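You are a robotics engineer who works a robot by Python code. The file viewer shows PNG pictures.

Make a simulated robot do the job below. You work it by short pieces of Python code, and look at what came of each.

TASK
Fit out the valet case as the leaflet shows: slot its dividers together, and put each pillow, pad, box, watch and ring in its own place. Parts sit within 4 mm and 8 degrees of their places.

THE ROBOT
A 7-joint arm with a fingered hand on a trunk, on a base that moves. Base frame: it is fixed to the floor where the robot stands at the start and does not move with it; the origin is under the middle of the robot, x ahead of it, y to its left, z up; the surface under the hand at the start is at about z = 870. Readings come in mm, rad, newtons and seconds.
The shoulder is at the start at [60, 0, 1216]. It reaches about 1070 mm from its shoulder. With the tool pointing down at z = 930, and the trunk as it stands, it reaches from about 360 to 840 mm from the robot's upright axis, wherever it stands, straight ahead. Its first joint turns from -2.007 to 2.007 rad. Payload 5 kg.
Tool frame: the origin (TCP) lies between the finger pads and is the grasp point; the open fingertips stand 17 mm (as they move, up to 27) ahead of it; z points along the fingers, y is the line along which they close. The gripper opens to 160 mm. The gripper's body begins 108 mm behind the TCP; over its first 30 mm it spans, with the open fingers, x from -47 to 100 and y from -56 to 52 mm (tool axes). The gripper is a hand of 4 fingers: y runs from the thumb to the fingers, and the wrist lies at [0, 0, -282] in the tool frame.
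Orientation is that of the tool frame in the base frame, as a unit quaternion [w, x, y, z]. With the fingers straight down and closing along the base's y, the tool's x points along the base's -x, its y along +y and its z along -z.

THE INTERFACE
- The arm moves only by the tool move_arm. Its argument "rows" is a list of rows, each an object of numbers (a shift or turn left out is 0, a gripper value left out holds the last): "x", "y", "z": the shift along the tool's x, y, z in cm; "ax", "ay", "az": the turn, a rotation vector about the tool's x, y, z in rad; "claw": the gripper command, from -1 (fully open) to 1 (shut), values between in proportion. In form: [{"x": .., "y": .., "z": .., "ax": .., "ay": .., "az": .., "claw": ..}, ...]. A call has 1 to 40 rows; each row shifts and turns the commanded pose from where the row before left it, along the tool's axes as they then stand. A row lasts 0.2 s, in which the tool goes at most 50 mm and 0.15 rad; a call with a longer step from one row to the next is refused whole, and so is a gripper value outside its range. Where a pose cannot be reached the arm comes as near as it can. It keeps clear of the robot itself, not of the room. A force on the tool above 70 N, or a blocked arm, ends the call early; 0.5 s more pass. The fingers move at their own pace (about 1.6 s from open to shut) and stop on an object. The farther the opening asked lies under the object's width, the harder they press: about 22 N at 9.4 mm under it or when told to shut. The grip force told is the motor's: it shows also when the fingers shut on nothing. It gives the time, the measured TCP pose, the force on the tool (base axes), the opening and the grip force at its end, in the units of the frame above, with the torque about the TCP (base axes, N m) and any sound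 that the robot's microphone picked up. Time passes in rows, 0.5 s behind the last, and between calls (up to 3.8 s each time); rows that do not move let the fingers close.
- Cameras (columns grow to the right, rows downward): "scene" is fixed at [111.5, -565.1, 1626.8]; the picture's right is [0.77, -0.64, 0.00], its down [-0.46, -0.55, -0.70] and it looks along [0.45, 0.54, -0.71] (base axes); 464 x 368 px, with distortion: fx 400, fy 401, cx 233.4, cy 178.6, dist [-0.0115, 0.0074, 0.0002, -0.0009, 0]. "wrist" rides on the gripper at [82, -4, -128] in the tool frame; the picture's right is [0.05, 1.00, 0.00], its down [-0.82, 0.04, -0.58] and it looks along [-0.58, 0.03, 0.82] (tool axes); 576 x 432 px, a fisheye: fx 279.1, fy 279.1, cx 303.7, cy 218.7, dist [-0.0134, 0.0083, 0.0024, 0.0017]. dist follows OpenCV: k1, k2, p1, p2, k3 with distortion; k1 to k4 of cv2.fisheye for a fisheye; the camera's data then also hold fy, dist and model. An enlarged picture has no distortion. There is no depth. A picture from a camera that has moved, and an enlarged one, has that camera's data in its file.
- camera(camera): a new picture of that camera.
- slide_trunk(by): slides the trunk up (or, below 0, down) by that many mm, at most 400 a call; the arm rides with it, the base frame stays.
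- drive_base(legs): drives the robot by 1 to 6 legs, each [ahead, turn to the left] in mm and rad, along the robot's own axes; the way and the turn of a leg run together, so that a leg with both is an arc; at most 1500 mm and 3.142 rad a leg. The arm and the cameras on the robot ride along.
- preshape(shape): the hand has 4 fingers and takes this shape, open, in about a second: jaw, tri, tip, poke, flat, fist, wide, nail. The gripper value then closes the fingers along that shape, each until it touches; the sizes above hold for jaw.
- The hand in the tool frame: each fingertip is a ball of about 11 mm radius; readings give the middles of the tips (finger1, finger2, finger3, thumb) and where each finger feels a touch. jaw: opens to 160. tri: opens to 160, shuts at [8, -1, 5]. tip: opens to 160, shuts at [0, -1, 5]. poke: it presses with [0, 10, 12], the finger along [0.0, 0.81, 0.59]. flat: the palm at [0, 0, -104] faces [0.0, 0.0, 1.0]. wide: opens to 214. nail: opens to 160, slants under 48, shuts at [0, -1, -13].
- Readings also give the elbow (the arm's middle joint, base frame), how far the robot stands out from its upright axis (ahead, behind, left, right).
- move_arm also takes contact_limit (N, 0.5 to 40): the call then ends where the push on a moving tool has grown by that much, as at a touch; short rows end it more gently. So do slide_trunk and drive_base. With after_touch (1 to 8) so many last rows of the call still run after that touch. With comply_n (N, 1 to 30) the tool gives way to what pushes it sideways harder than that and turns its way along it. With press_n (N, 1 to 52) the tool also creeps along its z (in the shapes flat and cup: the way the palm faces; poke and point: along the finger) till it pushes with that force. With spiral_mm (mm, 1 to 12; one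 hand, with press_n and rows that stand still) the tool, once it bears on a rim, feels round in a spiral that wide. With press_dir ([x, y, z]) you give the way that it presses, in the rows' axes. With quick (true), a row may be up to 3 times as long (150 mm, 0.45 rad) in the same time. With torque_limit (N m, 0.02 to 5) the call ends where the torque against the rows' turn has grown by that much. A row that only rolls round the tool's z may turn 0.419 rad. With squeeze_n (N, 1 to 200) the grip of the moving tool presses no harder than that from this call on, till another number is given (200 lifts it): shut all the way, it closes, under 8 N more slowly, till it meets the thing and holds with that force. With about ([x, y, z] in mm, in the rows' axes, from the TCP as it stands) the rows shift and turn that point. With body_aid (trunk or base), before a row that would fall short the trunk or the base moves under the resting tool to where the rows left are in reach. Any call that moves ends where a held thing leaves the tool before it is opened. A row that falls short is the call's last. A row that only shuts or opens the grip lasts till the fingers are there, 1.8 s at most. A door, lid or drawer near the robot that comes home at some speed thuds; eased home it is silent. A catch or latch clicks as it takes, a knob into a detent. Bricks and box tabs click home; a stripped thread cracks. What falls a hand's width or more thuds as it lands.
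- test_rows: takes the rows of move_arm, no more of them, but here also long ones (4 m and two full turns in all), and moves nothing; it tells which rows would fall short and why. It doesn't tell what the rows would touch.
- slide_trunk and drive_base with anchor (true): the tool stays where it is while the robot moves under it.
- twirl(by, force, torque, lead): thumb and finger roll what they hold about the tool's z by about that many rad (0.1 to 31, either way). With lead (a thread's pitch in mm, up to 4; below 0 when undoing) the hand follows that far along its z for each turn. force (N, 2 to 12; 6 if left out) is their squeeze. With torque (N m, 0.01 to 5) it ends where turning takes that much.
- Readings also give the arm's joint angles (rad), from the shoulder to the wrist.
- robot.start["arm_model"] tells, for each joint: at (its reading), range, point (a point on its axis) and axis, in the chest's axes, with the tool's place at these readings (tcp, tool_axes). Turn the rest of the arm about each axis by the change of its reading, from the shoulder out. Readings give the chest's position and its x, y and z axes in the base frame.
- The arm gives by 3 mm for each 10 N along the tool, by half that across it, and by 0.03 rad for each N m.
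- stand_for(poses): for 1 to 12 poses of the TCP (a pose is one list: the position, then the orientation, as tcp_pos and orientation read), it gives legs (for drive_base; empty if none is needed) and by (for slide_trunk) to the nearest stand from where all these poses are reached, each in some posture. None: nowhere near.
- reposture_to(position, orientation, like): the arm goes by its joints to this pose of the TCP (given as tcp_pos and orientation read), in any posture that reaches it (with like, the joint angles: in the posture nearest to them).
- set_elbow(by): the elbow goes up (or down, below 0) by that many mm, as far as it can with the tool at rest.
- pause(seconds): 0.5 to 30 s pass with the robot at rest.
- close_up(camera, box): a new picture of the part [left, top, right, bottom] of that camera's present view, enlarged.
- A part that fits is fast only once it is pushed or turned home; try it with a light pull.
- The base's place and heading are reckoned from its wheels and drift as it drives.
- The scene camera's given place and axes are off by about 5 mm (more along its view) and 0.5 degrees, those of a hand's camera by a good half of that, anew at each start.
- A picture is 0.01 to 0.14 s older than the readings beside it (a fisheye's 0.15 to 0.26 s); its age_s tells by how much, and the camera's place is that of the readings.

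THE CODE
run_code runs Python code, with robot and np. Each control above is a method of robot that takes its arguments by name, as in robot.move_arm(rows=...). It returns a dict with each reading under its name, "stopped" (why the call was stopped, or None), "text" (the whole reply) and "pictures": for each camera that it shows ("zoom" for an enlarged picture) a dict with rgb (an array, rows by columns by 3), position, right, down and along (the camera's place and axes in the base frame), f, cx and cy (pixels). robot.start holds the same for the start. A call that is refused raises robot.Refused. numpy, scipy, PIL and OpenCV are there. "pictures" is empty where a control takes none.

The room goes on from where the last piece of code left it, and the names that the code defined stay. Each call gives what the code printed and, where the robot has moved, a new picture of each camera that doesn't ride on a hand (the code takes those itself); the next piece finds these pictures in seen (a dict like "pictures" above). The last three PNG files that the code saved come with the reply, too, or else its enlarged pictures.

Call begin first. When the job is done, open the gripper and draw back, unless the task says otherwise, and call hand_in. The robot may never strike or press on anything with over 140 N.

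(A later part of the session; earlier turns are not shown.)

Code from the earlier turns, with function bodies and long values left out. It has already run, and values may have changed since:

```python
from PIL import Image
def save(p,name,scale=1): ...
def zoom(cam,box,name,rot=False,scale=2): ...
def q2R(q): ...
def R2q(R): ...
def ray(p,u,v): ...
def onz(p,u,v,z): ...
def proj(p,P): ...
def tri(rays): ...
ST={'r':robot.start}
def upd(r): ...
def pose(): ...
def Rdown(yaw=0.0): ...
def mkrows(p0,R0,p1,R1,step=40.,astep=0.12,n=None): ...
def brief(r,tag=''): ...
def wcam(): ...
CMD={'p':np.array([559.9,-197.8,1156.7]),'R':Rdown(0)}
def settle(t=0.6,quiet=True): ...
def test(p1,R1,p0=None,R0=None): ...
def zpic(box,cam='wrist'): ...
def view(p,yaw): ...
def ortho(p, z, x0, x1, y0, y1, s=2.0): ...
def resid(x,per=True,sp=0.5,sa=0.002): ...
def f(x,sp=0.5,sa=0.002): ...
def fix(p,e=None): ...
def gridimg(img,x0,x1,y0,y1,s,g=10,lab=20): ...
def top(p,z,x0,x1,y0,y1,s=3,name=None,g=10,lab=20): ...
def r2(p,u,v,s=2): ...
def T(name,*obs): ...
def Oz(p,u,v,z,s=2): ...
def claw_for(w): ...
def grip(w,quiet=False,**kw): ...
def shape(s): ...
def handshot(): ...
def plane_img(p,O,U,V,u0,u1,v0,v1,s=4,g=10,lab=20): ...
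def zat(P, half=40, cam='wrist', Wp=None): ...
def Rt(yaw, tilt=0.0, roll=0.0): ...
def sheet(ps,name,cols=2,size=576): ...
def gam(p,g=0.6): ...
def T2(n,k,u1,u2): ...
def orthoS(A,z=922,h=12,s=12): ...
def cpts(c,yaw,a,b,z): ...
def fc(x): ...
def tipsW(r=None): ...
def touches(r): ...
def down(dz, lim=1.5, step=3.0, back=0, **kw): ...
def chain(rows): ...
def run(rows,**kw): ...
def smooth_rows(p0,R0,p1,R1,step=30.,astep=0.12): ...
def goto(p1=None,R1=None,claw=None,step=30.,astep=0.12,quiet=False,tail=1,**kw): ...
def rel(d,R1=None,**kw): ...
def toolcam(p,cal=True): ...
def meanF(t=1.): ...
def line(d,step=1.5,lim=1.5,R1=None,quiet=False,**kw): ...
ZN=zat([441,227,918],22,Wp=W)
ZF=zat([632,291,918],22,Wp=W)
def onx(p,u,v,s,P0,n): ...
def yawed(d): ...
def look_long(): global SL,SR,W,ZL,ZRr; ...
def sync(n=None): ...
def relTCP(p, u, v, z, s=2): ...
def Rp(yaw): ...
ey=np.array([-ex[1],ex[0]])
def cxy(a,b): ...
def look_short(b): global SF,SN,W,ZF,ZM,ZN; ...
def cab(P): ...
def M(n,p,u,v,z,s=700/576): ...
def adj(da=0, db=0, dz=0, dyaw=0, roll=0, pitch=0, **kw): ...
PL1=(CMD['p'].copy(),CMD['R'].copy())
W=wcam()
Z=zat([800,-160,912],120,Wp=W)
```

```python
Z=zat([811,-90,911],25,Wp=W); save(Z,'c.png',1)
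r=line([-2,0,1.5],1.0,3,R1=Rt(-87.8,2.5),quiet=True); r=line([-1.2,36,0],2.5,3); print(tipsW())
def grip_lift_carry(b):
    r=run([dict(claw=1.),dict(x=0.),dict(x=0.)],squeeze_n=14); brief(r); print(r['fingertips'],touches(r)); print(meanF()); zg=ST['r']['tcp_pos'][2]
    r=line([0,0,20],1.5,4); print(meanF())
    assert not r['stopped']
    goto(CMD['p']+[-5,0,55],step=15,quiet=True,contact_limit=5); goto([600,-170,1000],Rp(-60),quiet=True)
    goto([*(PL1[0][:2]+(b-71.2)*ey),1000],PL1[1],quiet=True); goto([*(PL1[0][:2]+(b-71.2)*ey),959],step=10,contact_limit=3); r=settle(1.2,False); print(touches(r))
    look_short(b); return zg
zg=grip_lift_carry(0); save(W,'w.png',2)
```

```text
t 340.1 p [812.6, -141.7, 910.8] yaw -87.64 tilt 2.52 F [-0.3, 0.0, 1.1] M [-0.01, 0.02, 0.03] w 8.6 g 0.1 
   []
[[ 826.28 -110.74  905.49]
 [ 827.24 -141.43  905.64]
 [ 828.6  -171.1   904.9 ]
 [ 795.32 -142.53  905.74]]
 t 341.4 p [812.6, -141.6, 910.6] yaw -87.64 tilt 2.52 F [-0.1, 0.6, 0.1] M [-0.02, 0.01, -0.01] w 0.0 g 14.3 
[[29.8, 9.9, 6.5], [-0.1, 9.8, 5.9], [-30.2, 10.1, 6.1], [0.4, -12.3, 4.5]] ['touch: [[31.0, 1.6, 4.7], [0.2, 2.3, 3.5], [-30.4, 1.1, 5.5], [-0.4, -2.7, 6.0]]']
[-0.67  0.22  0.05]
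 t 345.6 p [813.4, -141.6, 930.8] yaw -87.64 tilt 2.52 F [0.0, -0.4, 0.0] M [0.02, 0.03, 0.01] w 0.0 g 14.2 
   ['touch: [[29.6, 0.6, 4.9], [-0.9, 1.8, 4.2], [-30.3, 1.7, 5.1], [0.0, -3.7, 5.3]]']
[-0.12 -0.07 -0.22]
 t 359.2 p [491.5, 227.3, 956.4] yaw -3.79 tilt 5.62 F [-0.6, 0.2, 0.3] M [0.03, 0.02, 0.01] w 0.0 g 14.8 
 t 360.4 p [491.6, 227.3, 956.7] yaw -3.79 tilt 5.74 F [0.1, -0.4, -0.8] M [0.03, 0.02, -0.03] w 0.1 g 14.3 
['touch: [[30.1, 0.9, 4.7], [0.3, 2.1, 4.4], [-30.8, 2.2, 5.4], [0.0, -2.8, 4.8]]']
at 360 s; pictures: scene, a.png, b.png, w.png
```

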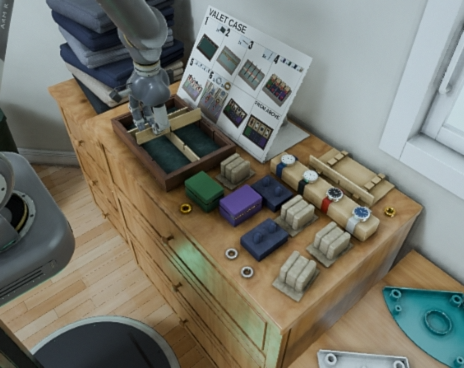

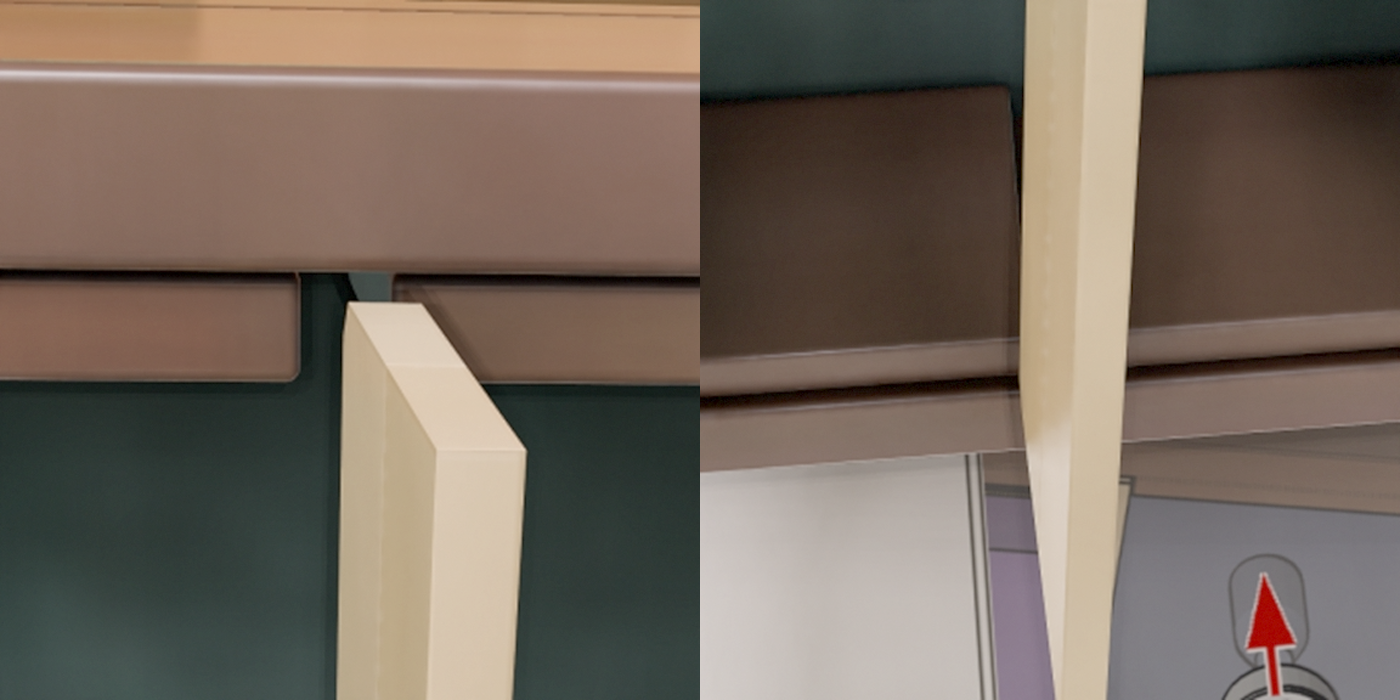

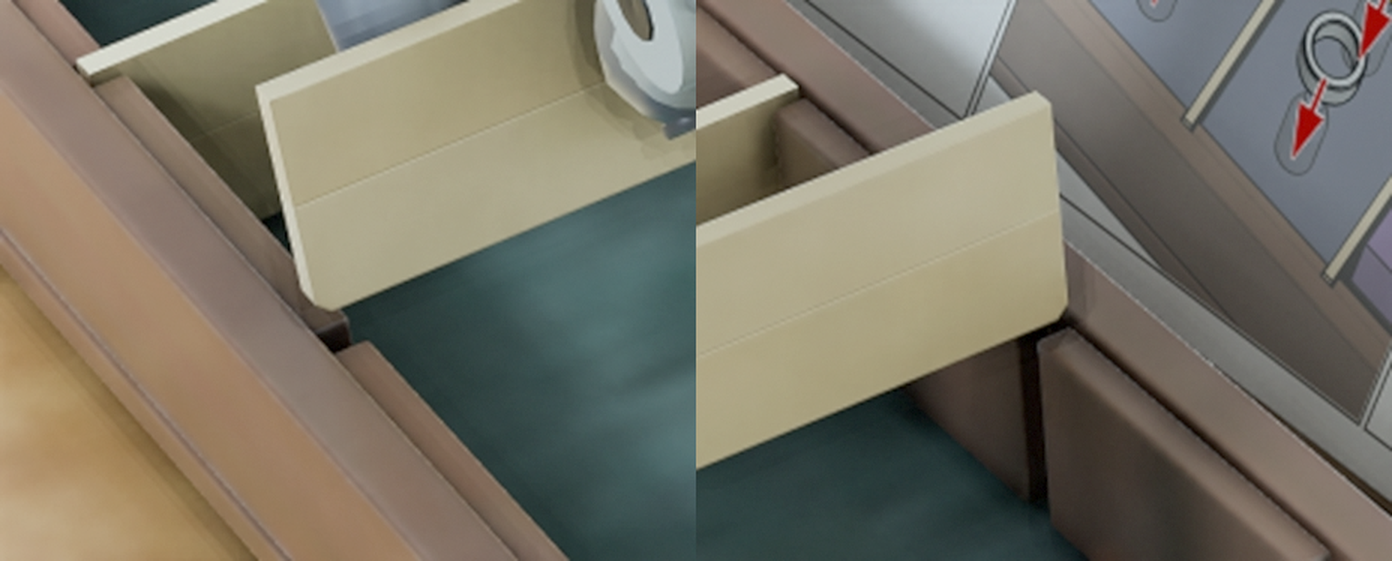

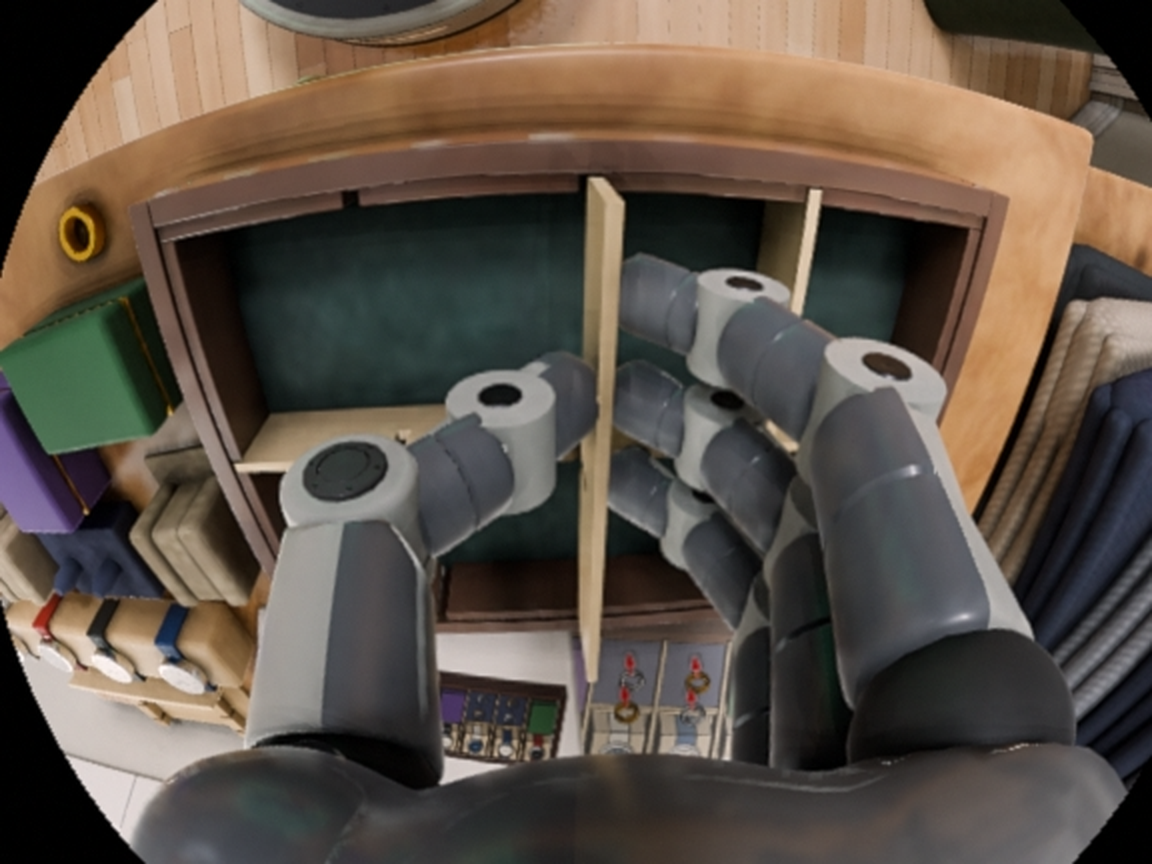

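```python
def correct(ntop,nbot,ngl,fbot,fgl,dz=0,lean_gain=0.8,ta=-46):
    zt=ST['r']['tcp_pos'][2]+(911.5-zg)
    a1=M('N top L',ZN,*ntop,zt);a2=M('N bot L',ZN,*nbot,zt-33.3);a3=M('N groove L',ZN,*ngl,918.3);a4=M('F bot L',ZF,*fbot,zt-36);a5=M('F groove L',ZF,*fgl,918.3)
    dn=a3[1]+0.7-a2[1]; df=a5[1]+0.7-a4[1]; lean=np.degrees((a1[1]-a2[1])/33.3)
    dyaw=np.degrees((df-dn)/197); db=dn+(df-dn)*(ta+100)/197
    roll=lean*lean_gain if abs(lean)>0.7 else 0
    print('near %.2f far %.2f lean %.2f along %.2f'%(dn,df,lean,a2[0]-a3[0]))
    return dict(db=db-np.radians(roll)*(zg-875.5),dyaw=dyaw,roll=roll,dz=dz)
c=correct((437,449),(349,302),(300,277),(320,380),(319,345)); print(c)
adj(**c); settle(1,False); look_short(0)
```

```text
N top L [-98.21   2.47 957.6 ]
N bot L [-98.74   1.04 924.3 ]
N groove L [-99.03  -1.28 918.3 ]
F bot L [ 98.83  -2.31 921.6 ]
F groove L [ 97.71  -2.21 918.3 ]
near -1.62 far 0.81 lean 2.47 along 0.29
{'db': np.float64(-2.161193516038902), 'dyaw': np.float64(0.7047369523419937), 'roll': np.float64(1.974305195798786), 'dz': 0}
 t 361.3 p [491.4, 224.3, 955.6] yaw -2.76 tilt 7.92 F [-0.5, 0.4, 0.3] M [-0.02, 0.01, 0.01] w 0.1 g 13.7 
 t 362.3 p [491.6, 224.2, 955.6] yaw -2.76 tilt 7.92 F [0.0, -0.2, 0.6] M [-0.01, 0.01, -0.03] w 0.1 g 14.0
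at 362 s; pictures: scene, a.png, b.png
```

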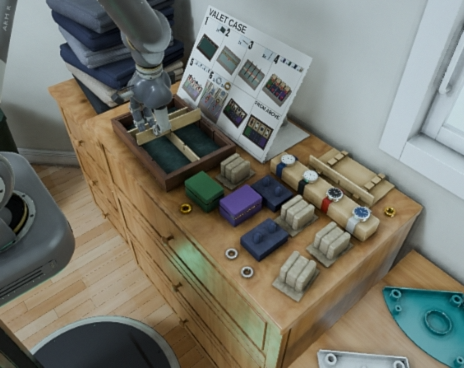

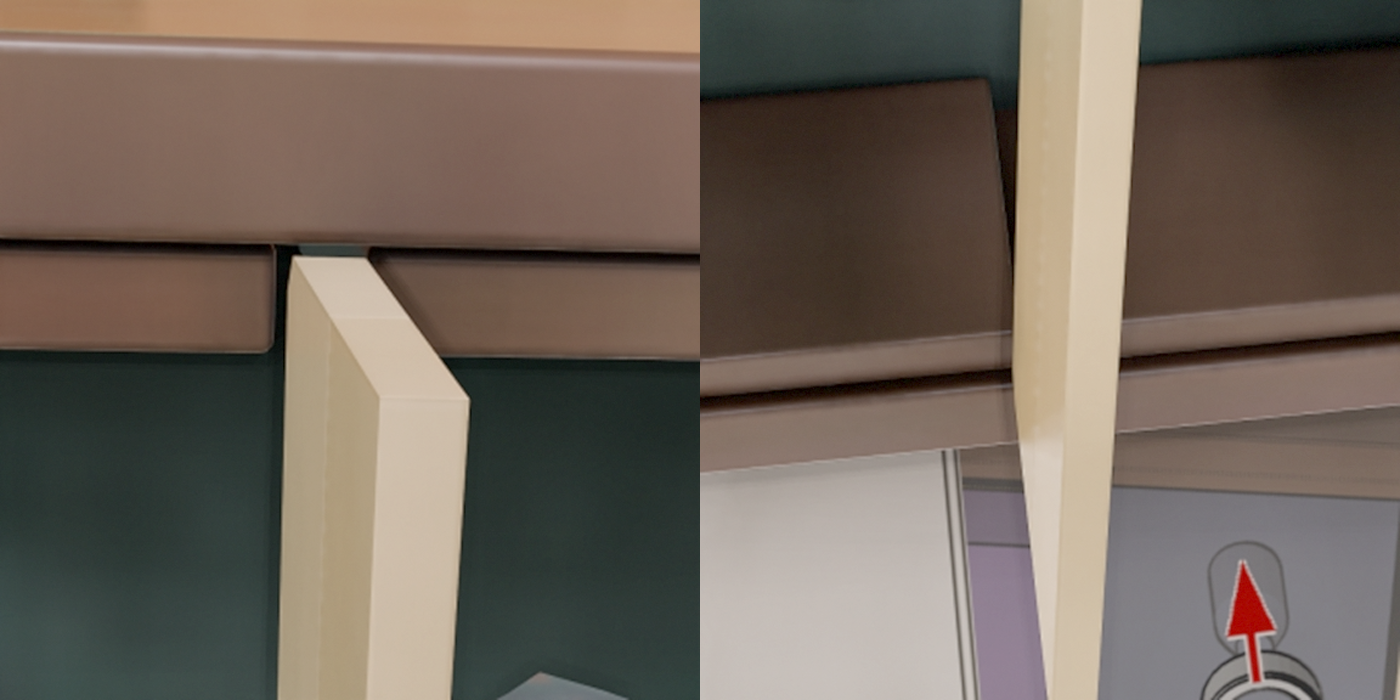

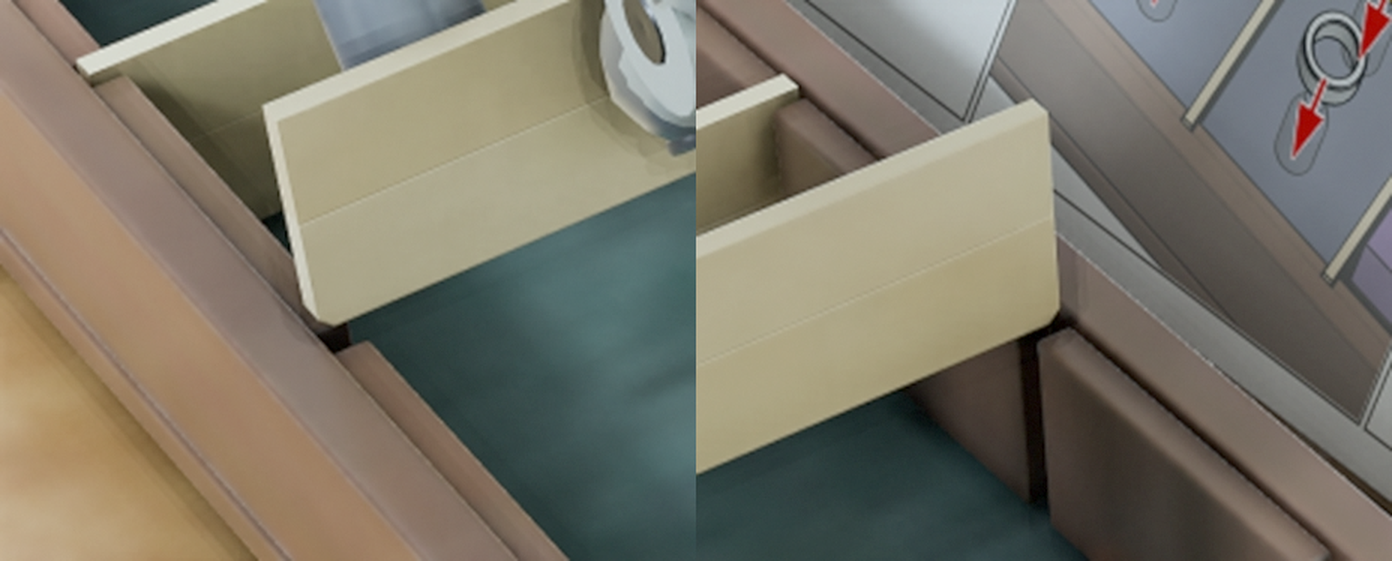

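```python
c=correct((380,398),(294,256),(275,250),(314,365),(318,335)); print(c); c['da']=0.7; c['dz']=-0.5
adj(**c); settle(1,False); look_short(0)
```

```text
N top L [-100.14   -1.98  956.5 ]
N bot L [-100.64   -2.09  923.2 ]
N groove L [-100.16   -2.6   918.3 ]
F bot L [ 98.35  -3.06 920.5 ]
F groove L [ 96.59  -2.47 918.3 ]
near 0.19 far 1.30 lean 0.19 along -0.48
{'db': np.float64(0.4895633143503268), 'dyaw': np.float64(0.3229346988879373), 'roll': 0, 'dz': 0}
 t 363.1 p [492.9, 225.2, 955.4] yaw -2.30 tilt 7.92 F [0.1, -0.1, -0.8] M [0.0, -0.03, 0.03] w 0.1 g 14.0 
 t 364.1 p [492.8, 225.2, 955.4] yaw -2.30 tilt 7.92 F [0.3, 0.0, -0.2] M [-0.01, 0.01, 0.02] w 0.1 g 14.4
at 364 s; pictures: scene, a.png, b.png
```

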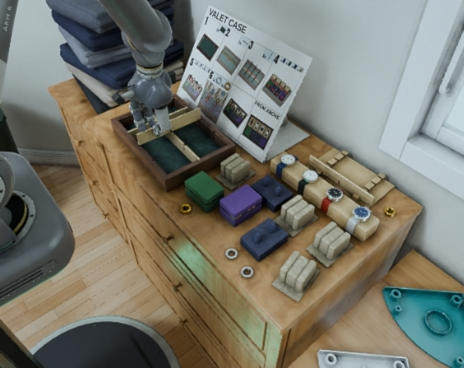

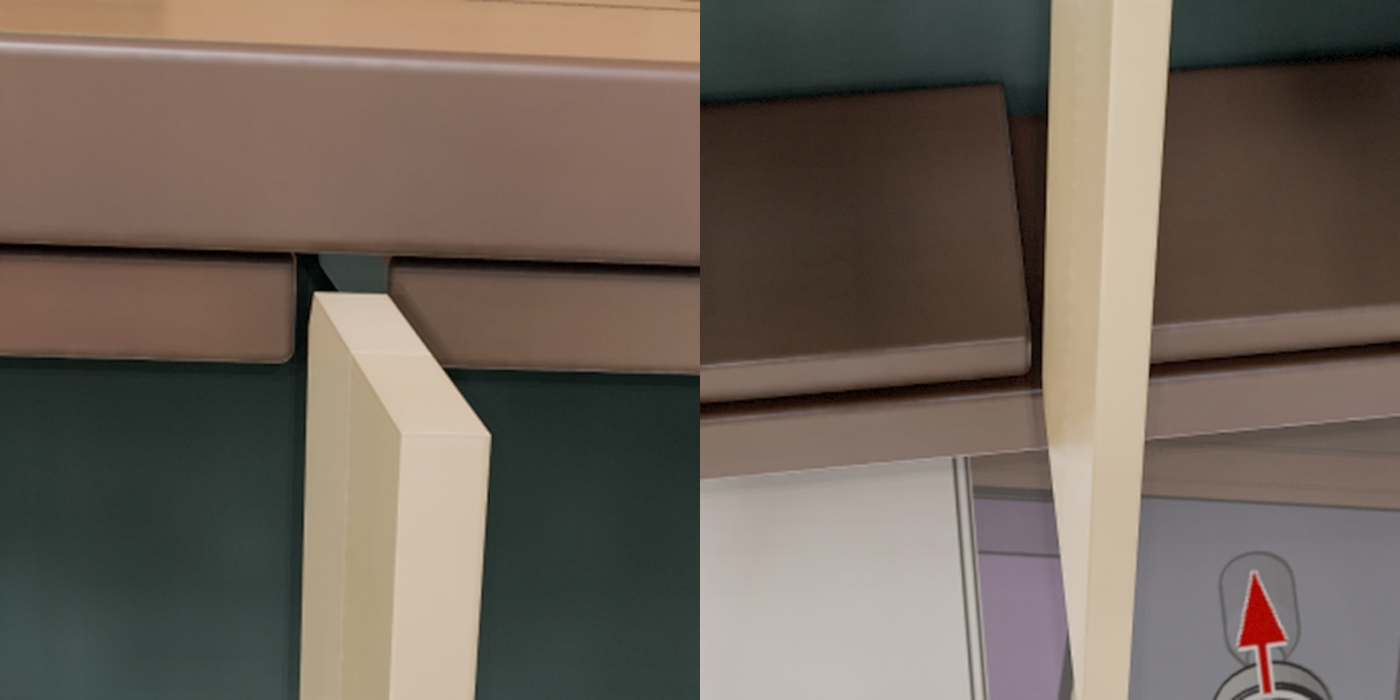

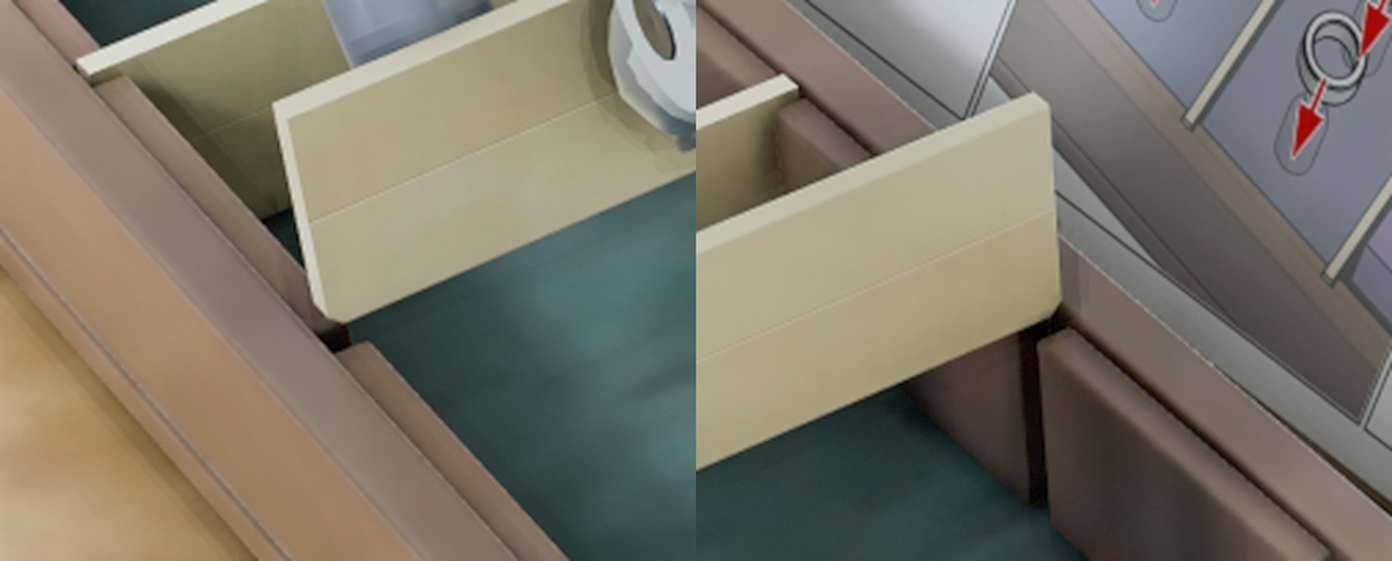

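```python
c=correct((401,433),(314,292),(296,260),(344,375),(330,345)); print(c)
adj(-0.3,0,0,quiet=True)
r=line([0,0,-12],0.8,2.5); print(meanF())
if not r['stopped']:
    r=line([0,0,-28],1.0,3); print(meanF(),ST['r']['tcp_pos'])
look_short(0); save(W,'w.png',2)
```

```text
N top L [-98.7   -1.06 956.3 ]
N bot L [-99.09  -1.15 923.  ]
N groove L [-99.95  -1.66 918.3 ]
F bot L [ 99.24  -0.06 920.3 ]
F groove L [ 96.97  -1.32 918.3 ]
near 0.20 far -0.55 lean 0.16 along 0.86
{'db': np.float64(-0.008459320288226019), 'dyaw': np.float64(-0.2180863283442468), 'roll': 0, 'dz': 0}
 t 368.1 p [491.7, 225.4, 943.2] yaw -2.30 tilt 7.92 F [-0.5, -0.5, -0.2] M [0.01, 0.02, 0.01] w 0.1 g 13.9 
   ['touch: [[29.5, 1.2, 5.3], [-0.3, 2.0, 5.5], [-30.5, 2.9, 5.6], [0.4, -2.9, 5.7]]']
[-0.07 -0.17 -0.16]
 t 375.1 p [492.3, 225.6, 918.8] yaw -2.30 tilt 7.92 F [0.4, -0.3, 0.7] M [-0.01, -0.04, -0.02] w 0.2 g 14.0 STOP stopped in row 27: the force on the tool changed by as much as was asked; the commanded pose now lies on the row's line, as far along as the tool got
   ['touch: [[29.9, 0.7, 5.4], [-0.4, 1.3, 4.8], [-30.8, 0.8, 3.9], [0.0, -2.7, 4.3]]']
[-0.18 -0.68  0.94] [492.3, 225.6, 918.8]
at 376 s; pictures: scene, a.png, b.png, w.png
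```

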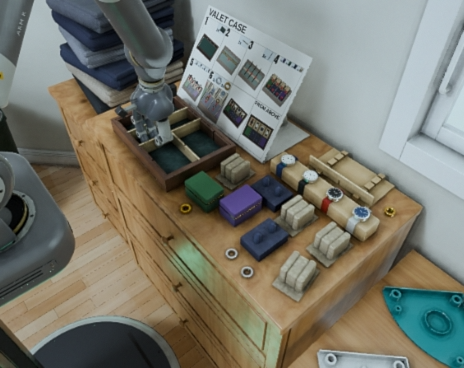

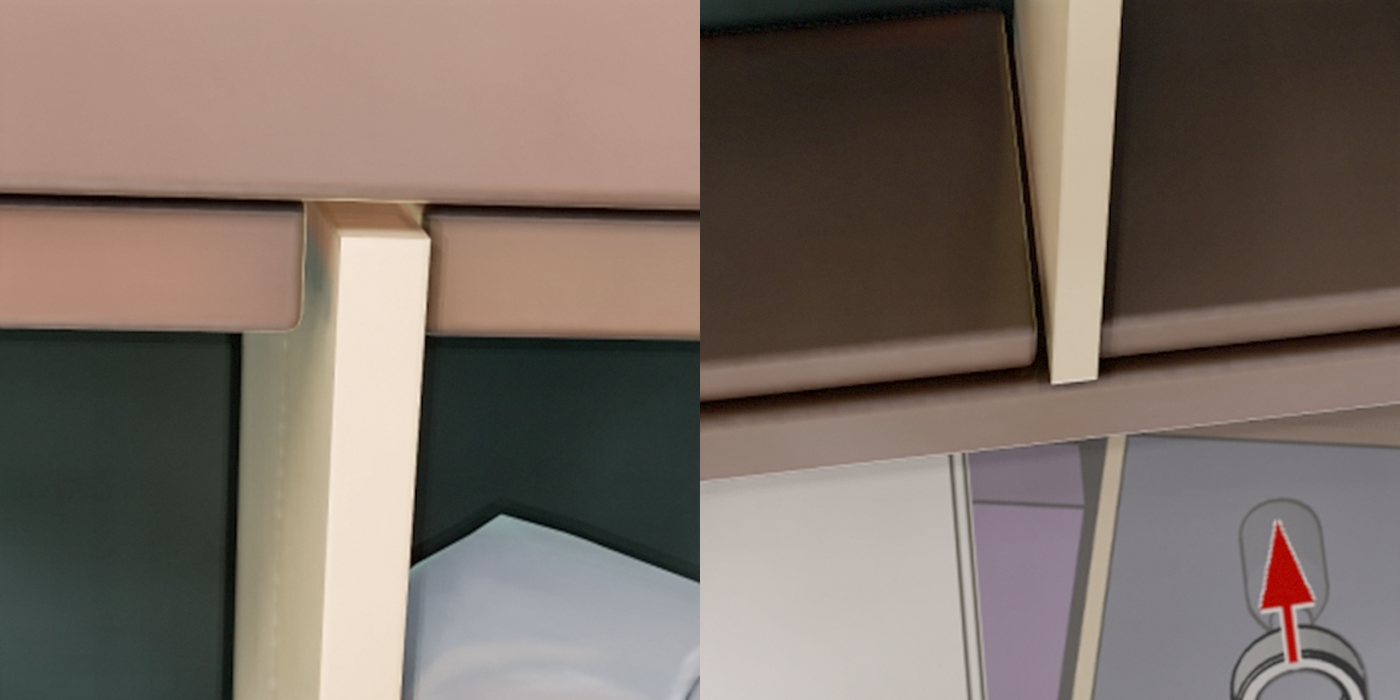

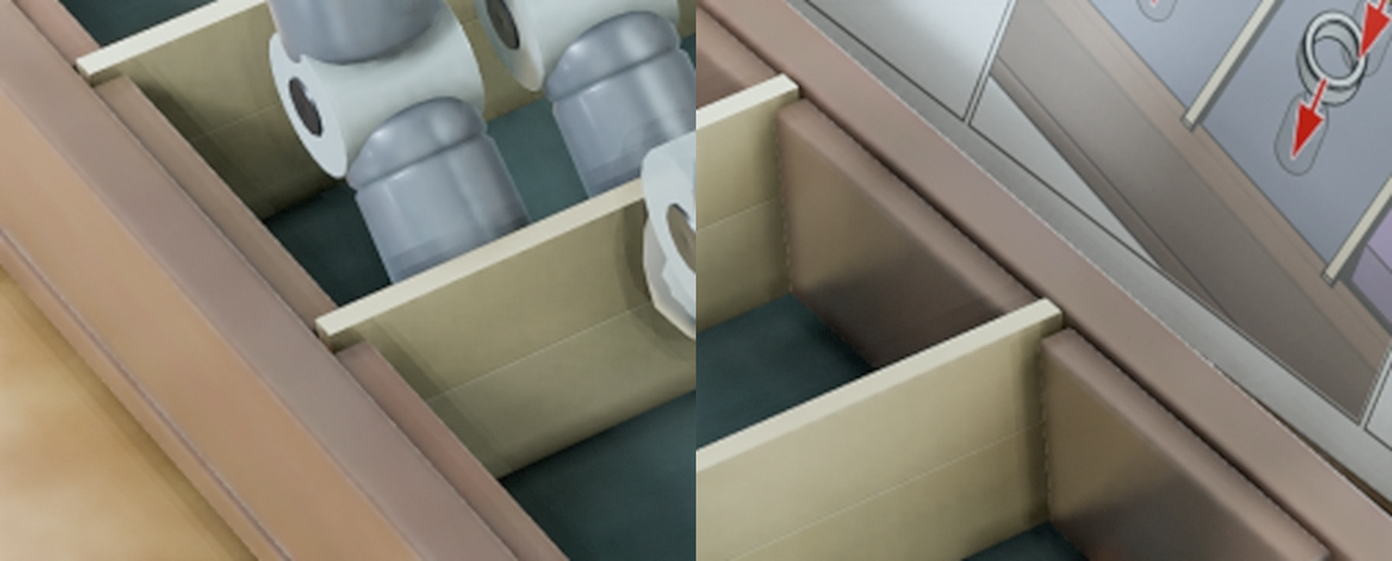

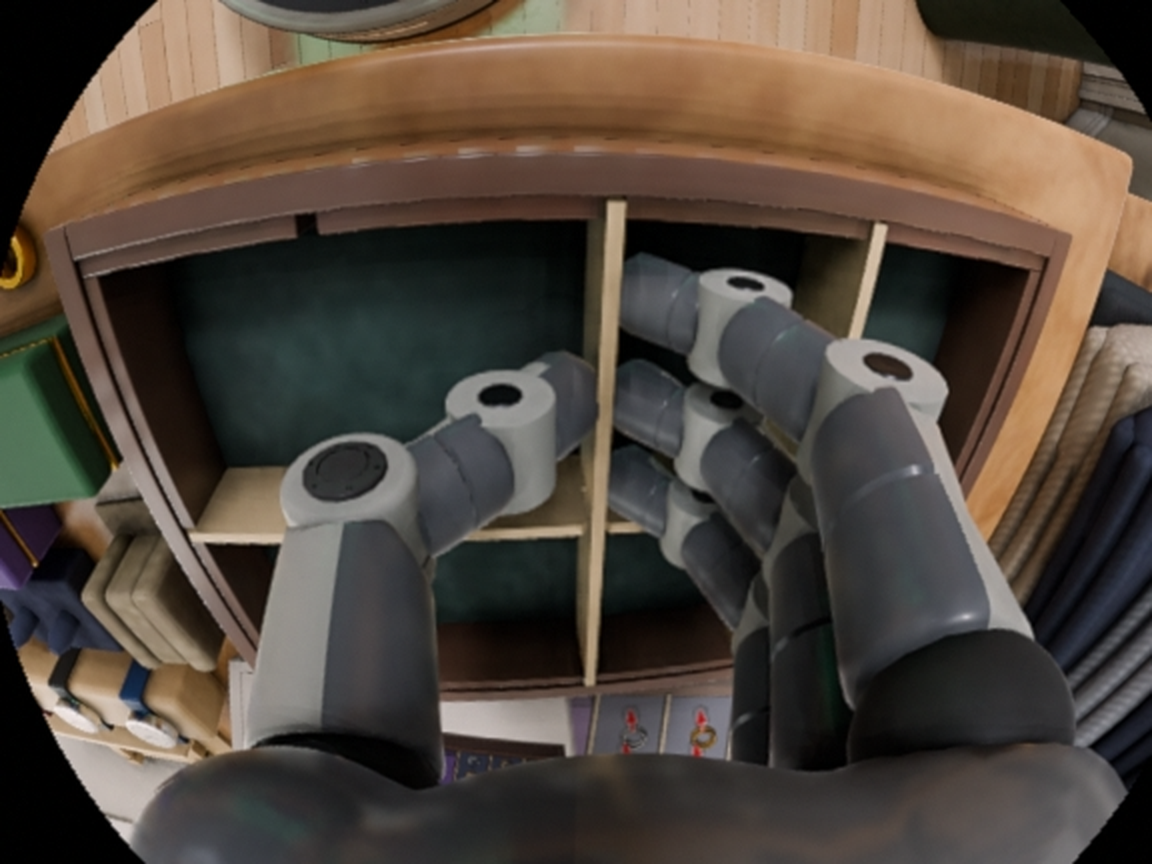

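```python
PL2=(CMD['p'].copy(),CMD['R'].copy())
grip(14,quiet=True); rel([0,0,30],step=10,contact_limit=3); rel([0,0,55],quiet=True)
goto([600,-100,1010],Rt(-60,2.5),quiet=True,claw=claw_for(8)); goto([765,-141,990],Rt(-87.8,2.5),quiet=True); goto([776,-140,945],step=15,contact_limit=3); r=settle(1,False)
W=wcam(); Z=zat([770,-130,912],110,Wp=W); top(Z,912,700,840,-220,-60,5,'a.png',5,20)
```

```text
t 379.2 p [492.2, 226.4, 949.1] yaw -2.30 tilt 7.92 F [-0.4, 0.0, -0.1] M [-0.02, 0.01, 0.01] w 13.5 g 0.1 
 t 388.7 p [777.2, -138.2, 946.0] yaw -87.89 tilt 2.45 F [-0.4, 0.1, -0.1] M [0.0, 0.02, 0.0] w 9.0 g 0.0 
 t 389.7 p [777.3, -138.3, 946.3] yaw -87.89 tilt 2.45 F [0.3, 0.2, -0.2] M [0.0, 0.02, 0.02] w 9.0 g 0.1
at 390 s; pictures: scene, a.png
```

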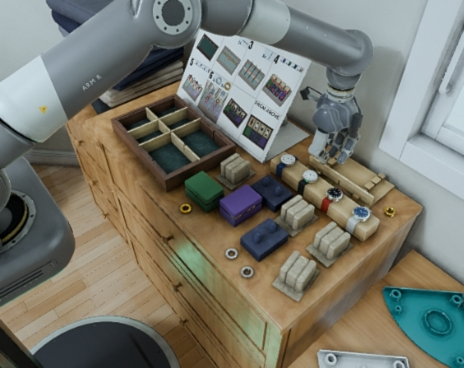

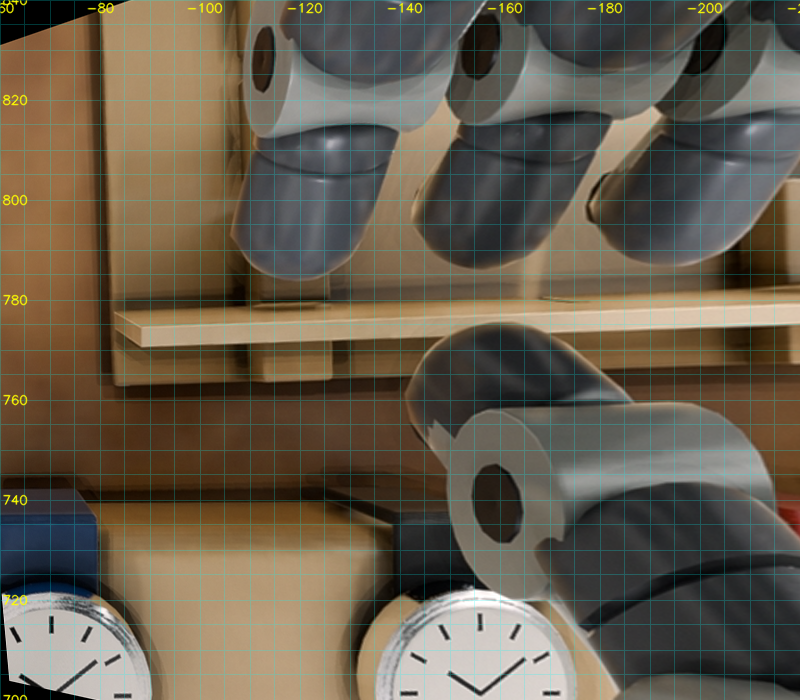

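```python
rel([-1.3,-2.5,-14],step=8,contact_limit=2,quiet=True)
r=line([0,0,-13],1.0,1.5); assert not r['stopped']
r=line([5,0,-3],1.0,2.0); r=line([2,0,-6],1.0,2.0); print(tipsW(),meanF())
assert not r['stopped']
W=wcam(); save(W,'c.png',2)
PL1=(PL2[0]+np.array([*(71.2*ey),0]),PL2[1])
zg=grip_lift_carry(-71.2); save(Image.open('c.png') and {'rgb':np.array(Image.open('c.png'))},'c.png')
```

```text
t 393.9 p [778.0, -142.1, 918.7] yaw -87.88 tilt 2.48 F [-0.9, -0.3, 0.3] M [-0.01, 0.0, 0.01] w 9.0 g 0.0 
   []
 t 395.4 p [782.1, -140.8, 917.0] yaw -87.88 tilt 2.48 F [0.4, -0.4, -0.6] M [0.02, -0.01, 0.0] w 9.0 g 0.0 
   []
 t 397.1 p [784.1, -139.9, 909.9] yaw -87.89 tilt 2.45 F [-0.4, -0.5, 0.6] M [0.0, -0.03, 0.03] w 9.0 g 0.1 
   []
[[ 796.72 -109.05  904.18]
 [ 799.06 -139.49  904.03]
 [ 799.64 -169.09  904.3 ]
 [ 766.6  -140.47  904.95]] [-0.02 -0.13 -0.35]
 t 399.4 p [784.0, -139.9, 910.1] yaw -87.88 tilt 2.48 F [-0.1, 0.0, -0.5] M [0.05, 0.01, 0.02] w 1.2 g 13.8 
[[30.4, 9.9, 5.9], [0.2, 9.2, 5.9], [-29.5, 8.7, 5.4], [0.4, -12.5, 4.0]] ['touch: [[30.2, 2.0, 4.1], [0.3, 1.4, 5.8], [-29.9, 0.9, 5.2], [0.5, -3.5, 5.1]]']
[-0.3   0.    0.25]
 t 403.6 p [785.0, -139.8, 930.3] yaw -87.89 tilt 2.45 F [-0.6, -0.2, 0.0] M [-0.01, -0.01, 0.01] w 0.8 g 14.0 
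   ['touch: [[30.3, 2.1, 5.1], [0.2, 1.3, 4.6], [-30.2, 1.3, 5.3], [-0.3, -3.6, 5.7]]']
[-0.15  0.02 -0.05]
 t 416.5 p [490.8, 156.5, 958.4] yaw -2.31 tilt 7.45 F [0.0, -1.0, 0.1] M [0.02, -0.01, -0.01] w 0.5 g 13.9 
 t 417.7 p [490.8, 156.4, 958.7] yaw -2.30 tilt 7.45 F [0.6, -0.8, 0.4] M [-0.01, 0.01, 0.03] w 0.5 g 14.4 
['touch: [[30.1, 1.8, 4.2], [0.0, 1.0, 4.6], [-29.8, 1.3, 4.9], [-0.7, -3.8, 4.5]]']
at 418 s; pictures: scene, a.png, b.png, c.png
```

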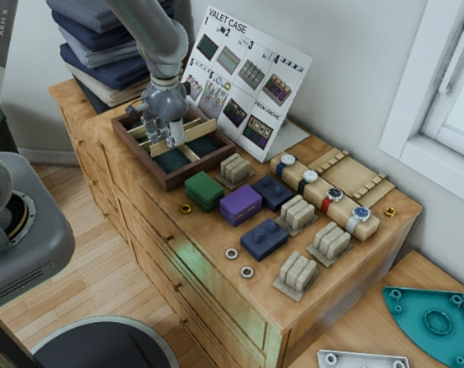

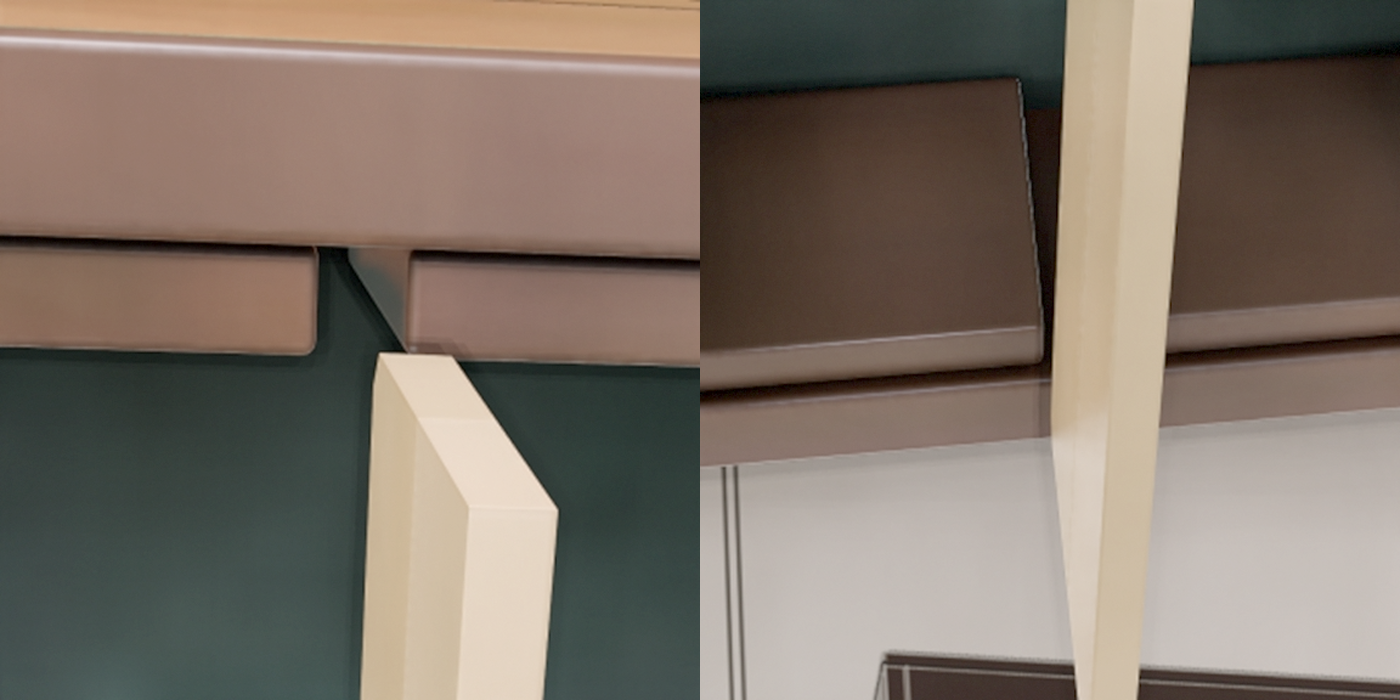

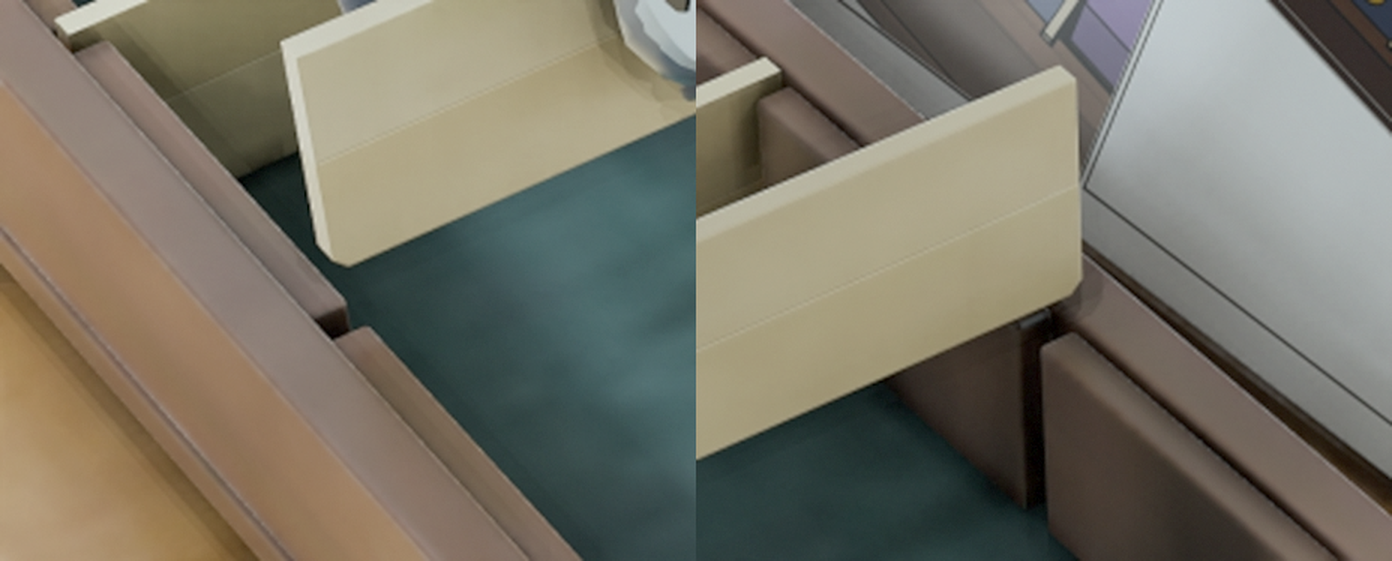

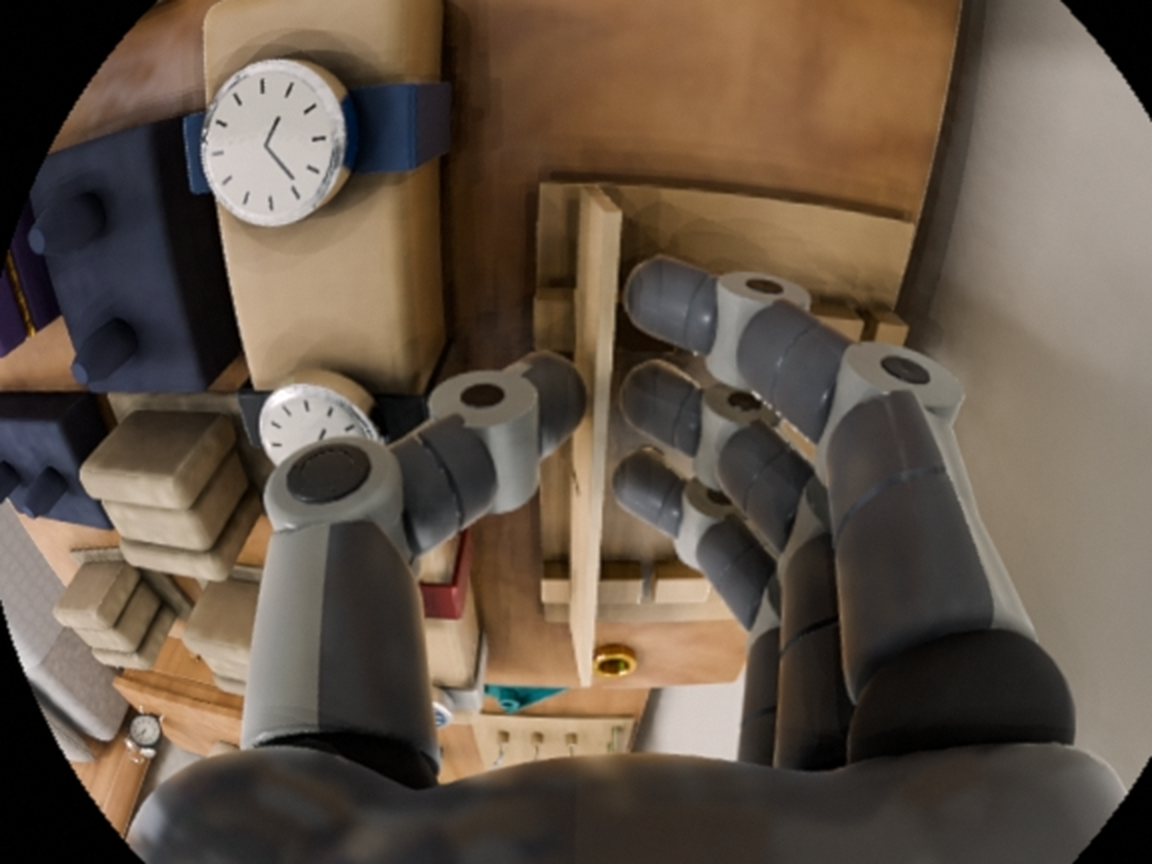

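```python
c=correct((470,509),(380,353),(319,252),(351,410),(342,335),ta=-48); c['da']=-3.9; c['dz']=-2; print(c)
adj(**c); settle(1,False); look_short(-71.2)
```

```text
N top L [-95.8  -68.24 960.  ]
N bot L [-96.52 -68.66 926.7 ]
N groove L [-100.26  -71.36  918.3 ]
F bot L [100.53 -70.65 924.  ]
F groove L [ 96.15 -71.15 918.3 ]
near -2.00 far 0.20 lean 0.72 along 3.74
{'db': np.float64(-1.7678673429675922), 'dyaw': np.float64(0.6382250336276801), 'roll': np.float64(0.5762582233389495), 'dz': -2, 'da': -3.9}
 t 418.8 p [484.5, 154.7, 957.3] yaw -1.86 tilt 8.26 F [-0.4, -0.7, 1.5] M [0.0, 0.02, -0.03] w 0.5 g 14.2 
 t 419.8 p [484.7, 154.8, 957.4] yaw -1.86 tilt 8.26 F [-0.8, 0.6, -1.5] M [0.0, 0.03, -0.02] w 0.5 g 13.8
at 420 s; pictures: scene, a.png, b.png
```

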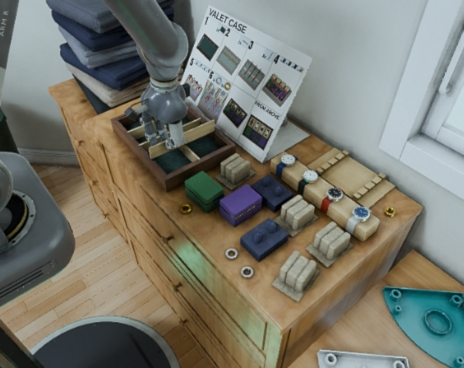

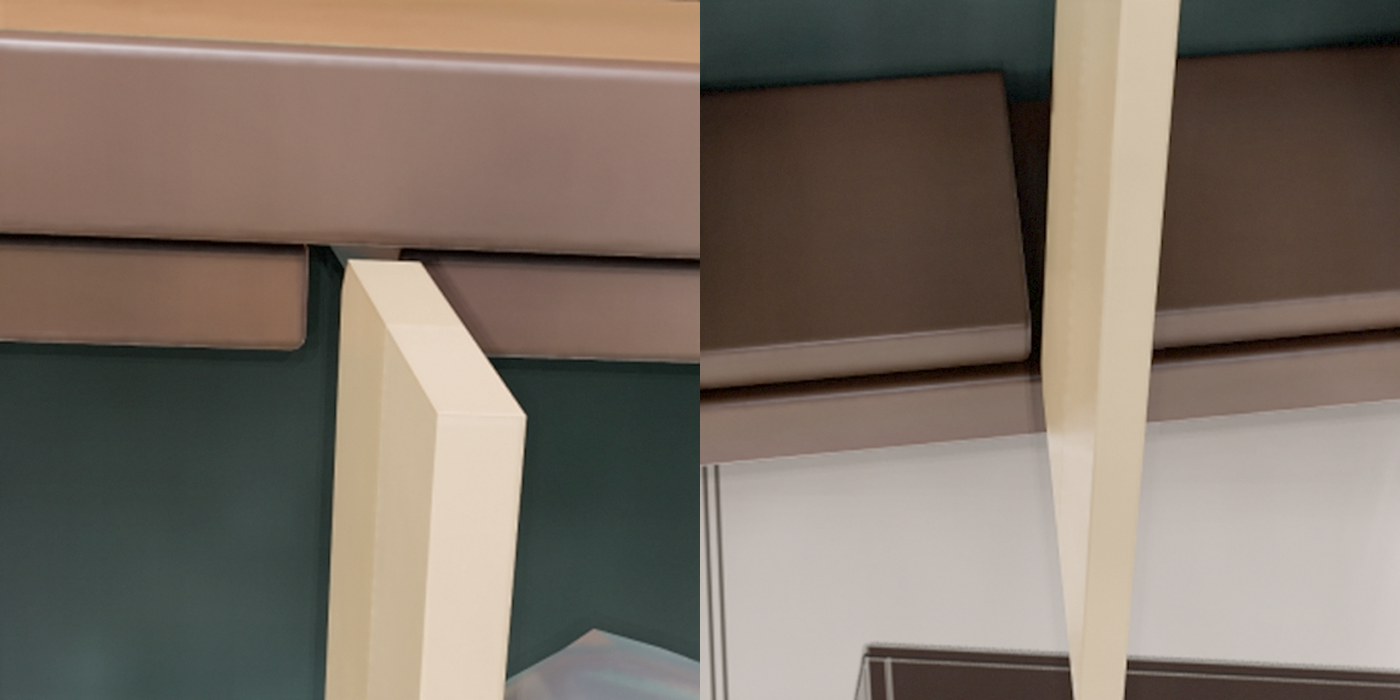

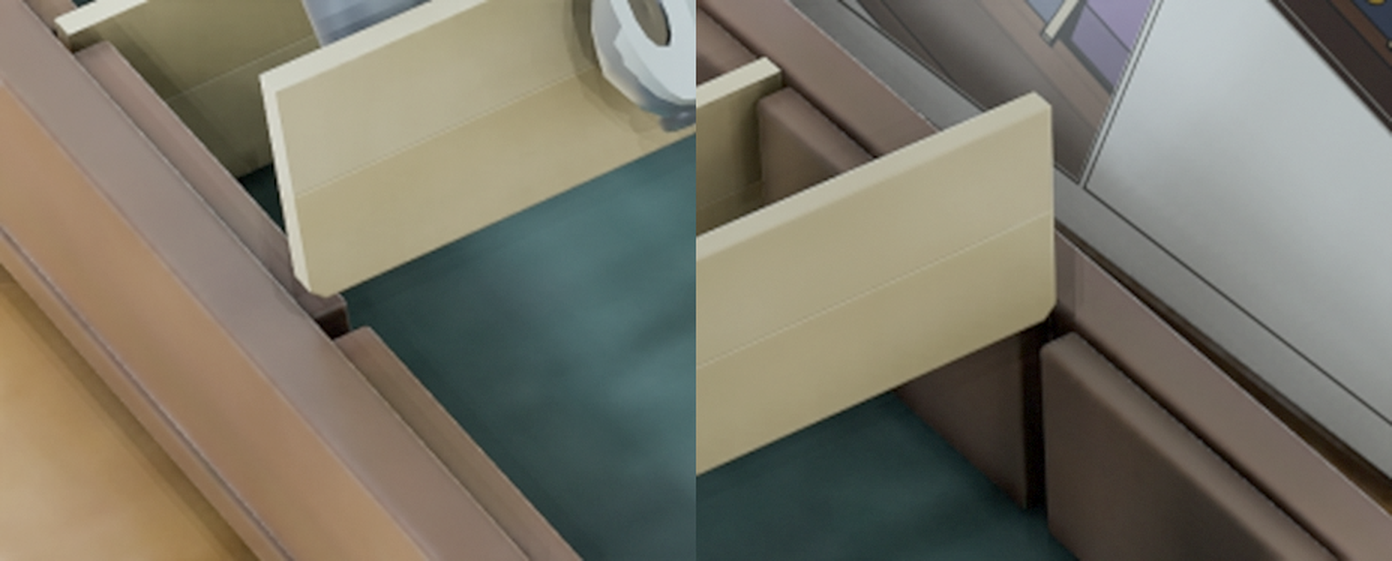

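```python
c=correct((438,414),(349,260),(307,250),(342,375),(330,335),ta=-48); c['da']=0.9; c['dz']=-1.5; c['db']+=np.radians(c['roll'])*34.5; c['roll']=0; print(c)
adj(**c); settle(1,False); look_short(-71.2)
```

```text
N top L [-100.47  -70.97  958.7 ]
N bot L [-101.06  -70.86  925.4 ]
N groove L [-100.31  -72.36  918.3 ]
F bot L [ 96.63 -71.52 922.7 ]
F groove L [ 96.11 -72.32 918.3 ]
near -0.80 far -0.10 lean -0.19 along -0.75
{'db': np.float64(-0.6177052836837804), 'dyaw': np.float64(0.20400222765032072), 'roll': 0, 'dz': -1.5, 'da': 0.9}
 t 420.4 p [486.2, 154.7, 955.2] yaw -1.86 tilt 8.26 F [-0.4, 0.3, -0.2] M [0.01, -0.01, -0.01] w 0.5 g 14.5 
 t 421.4 p [486.0, 154.7, 955.2] yaw -1.86 tilt 8.26 F [0.2, 1.3, -0.3] M [0.0, 0.01, 0.0] w 0.5 g 13.7
at 421 s; pictures: scene, a.png, b.png
```

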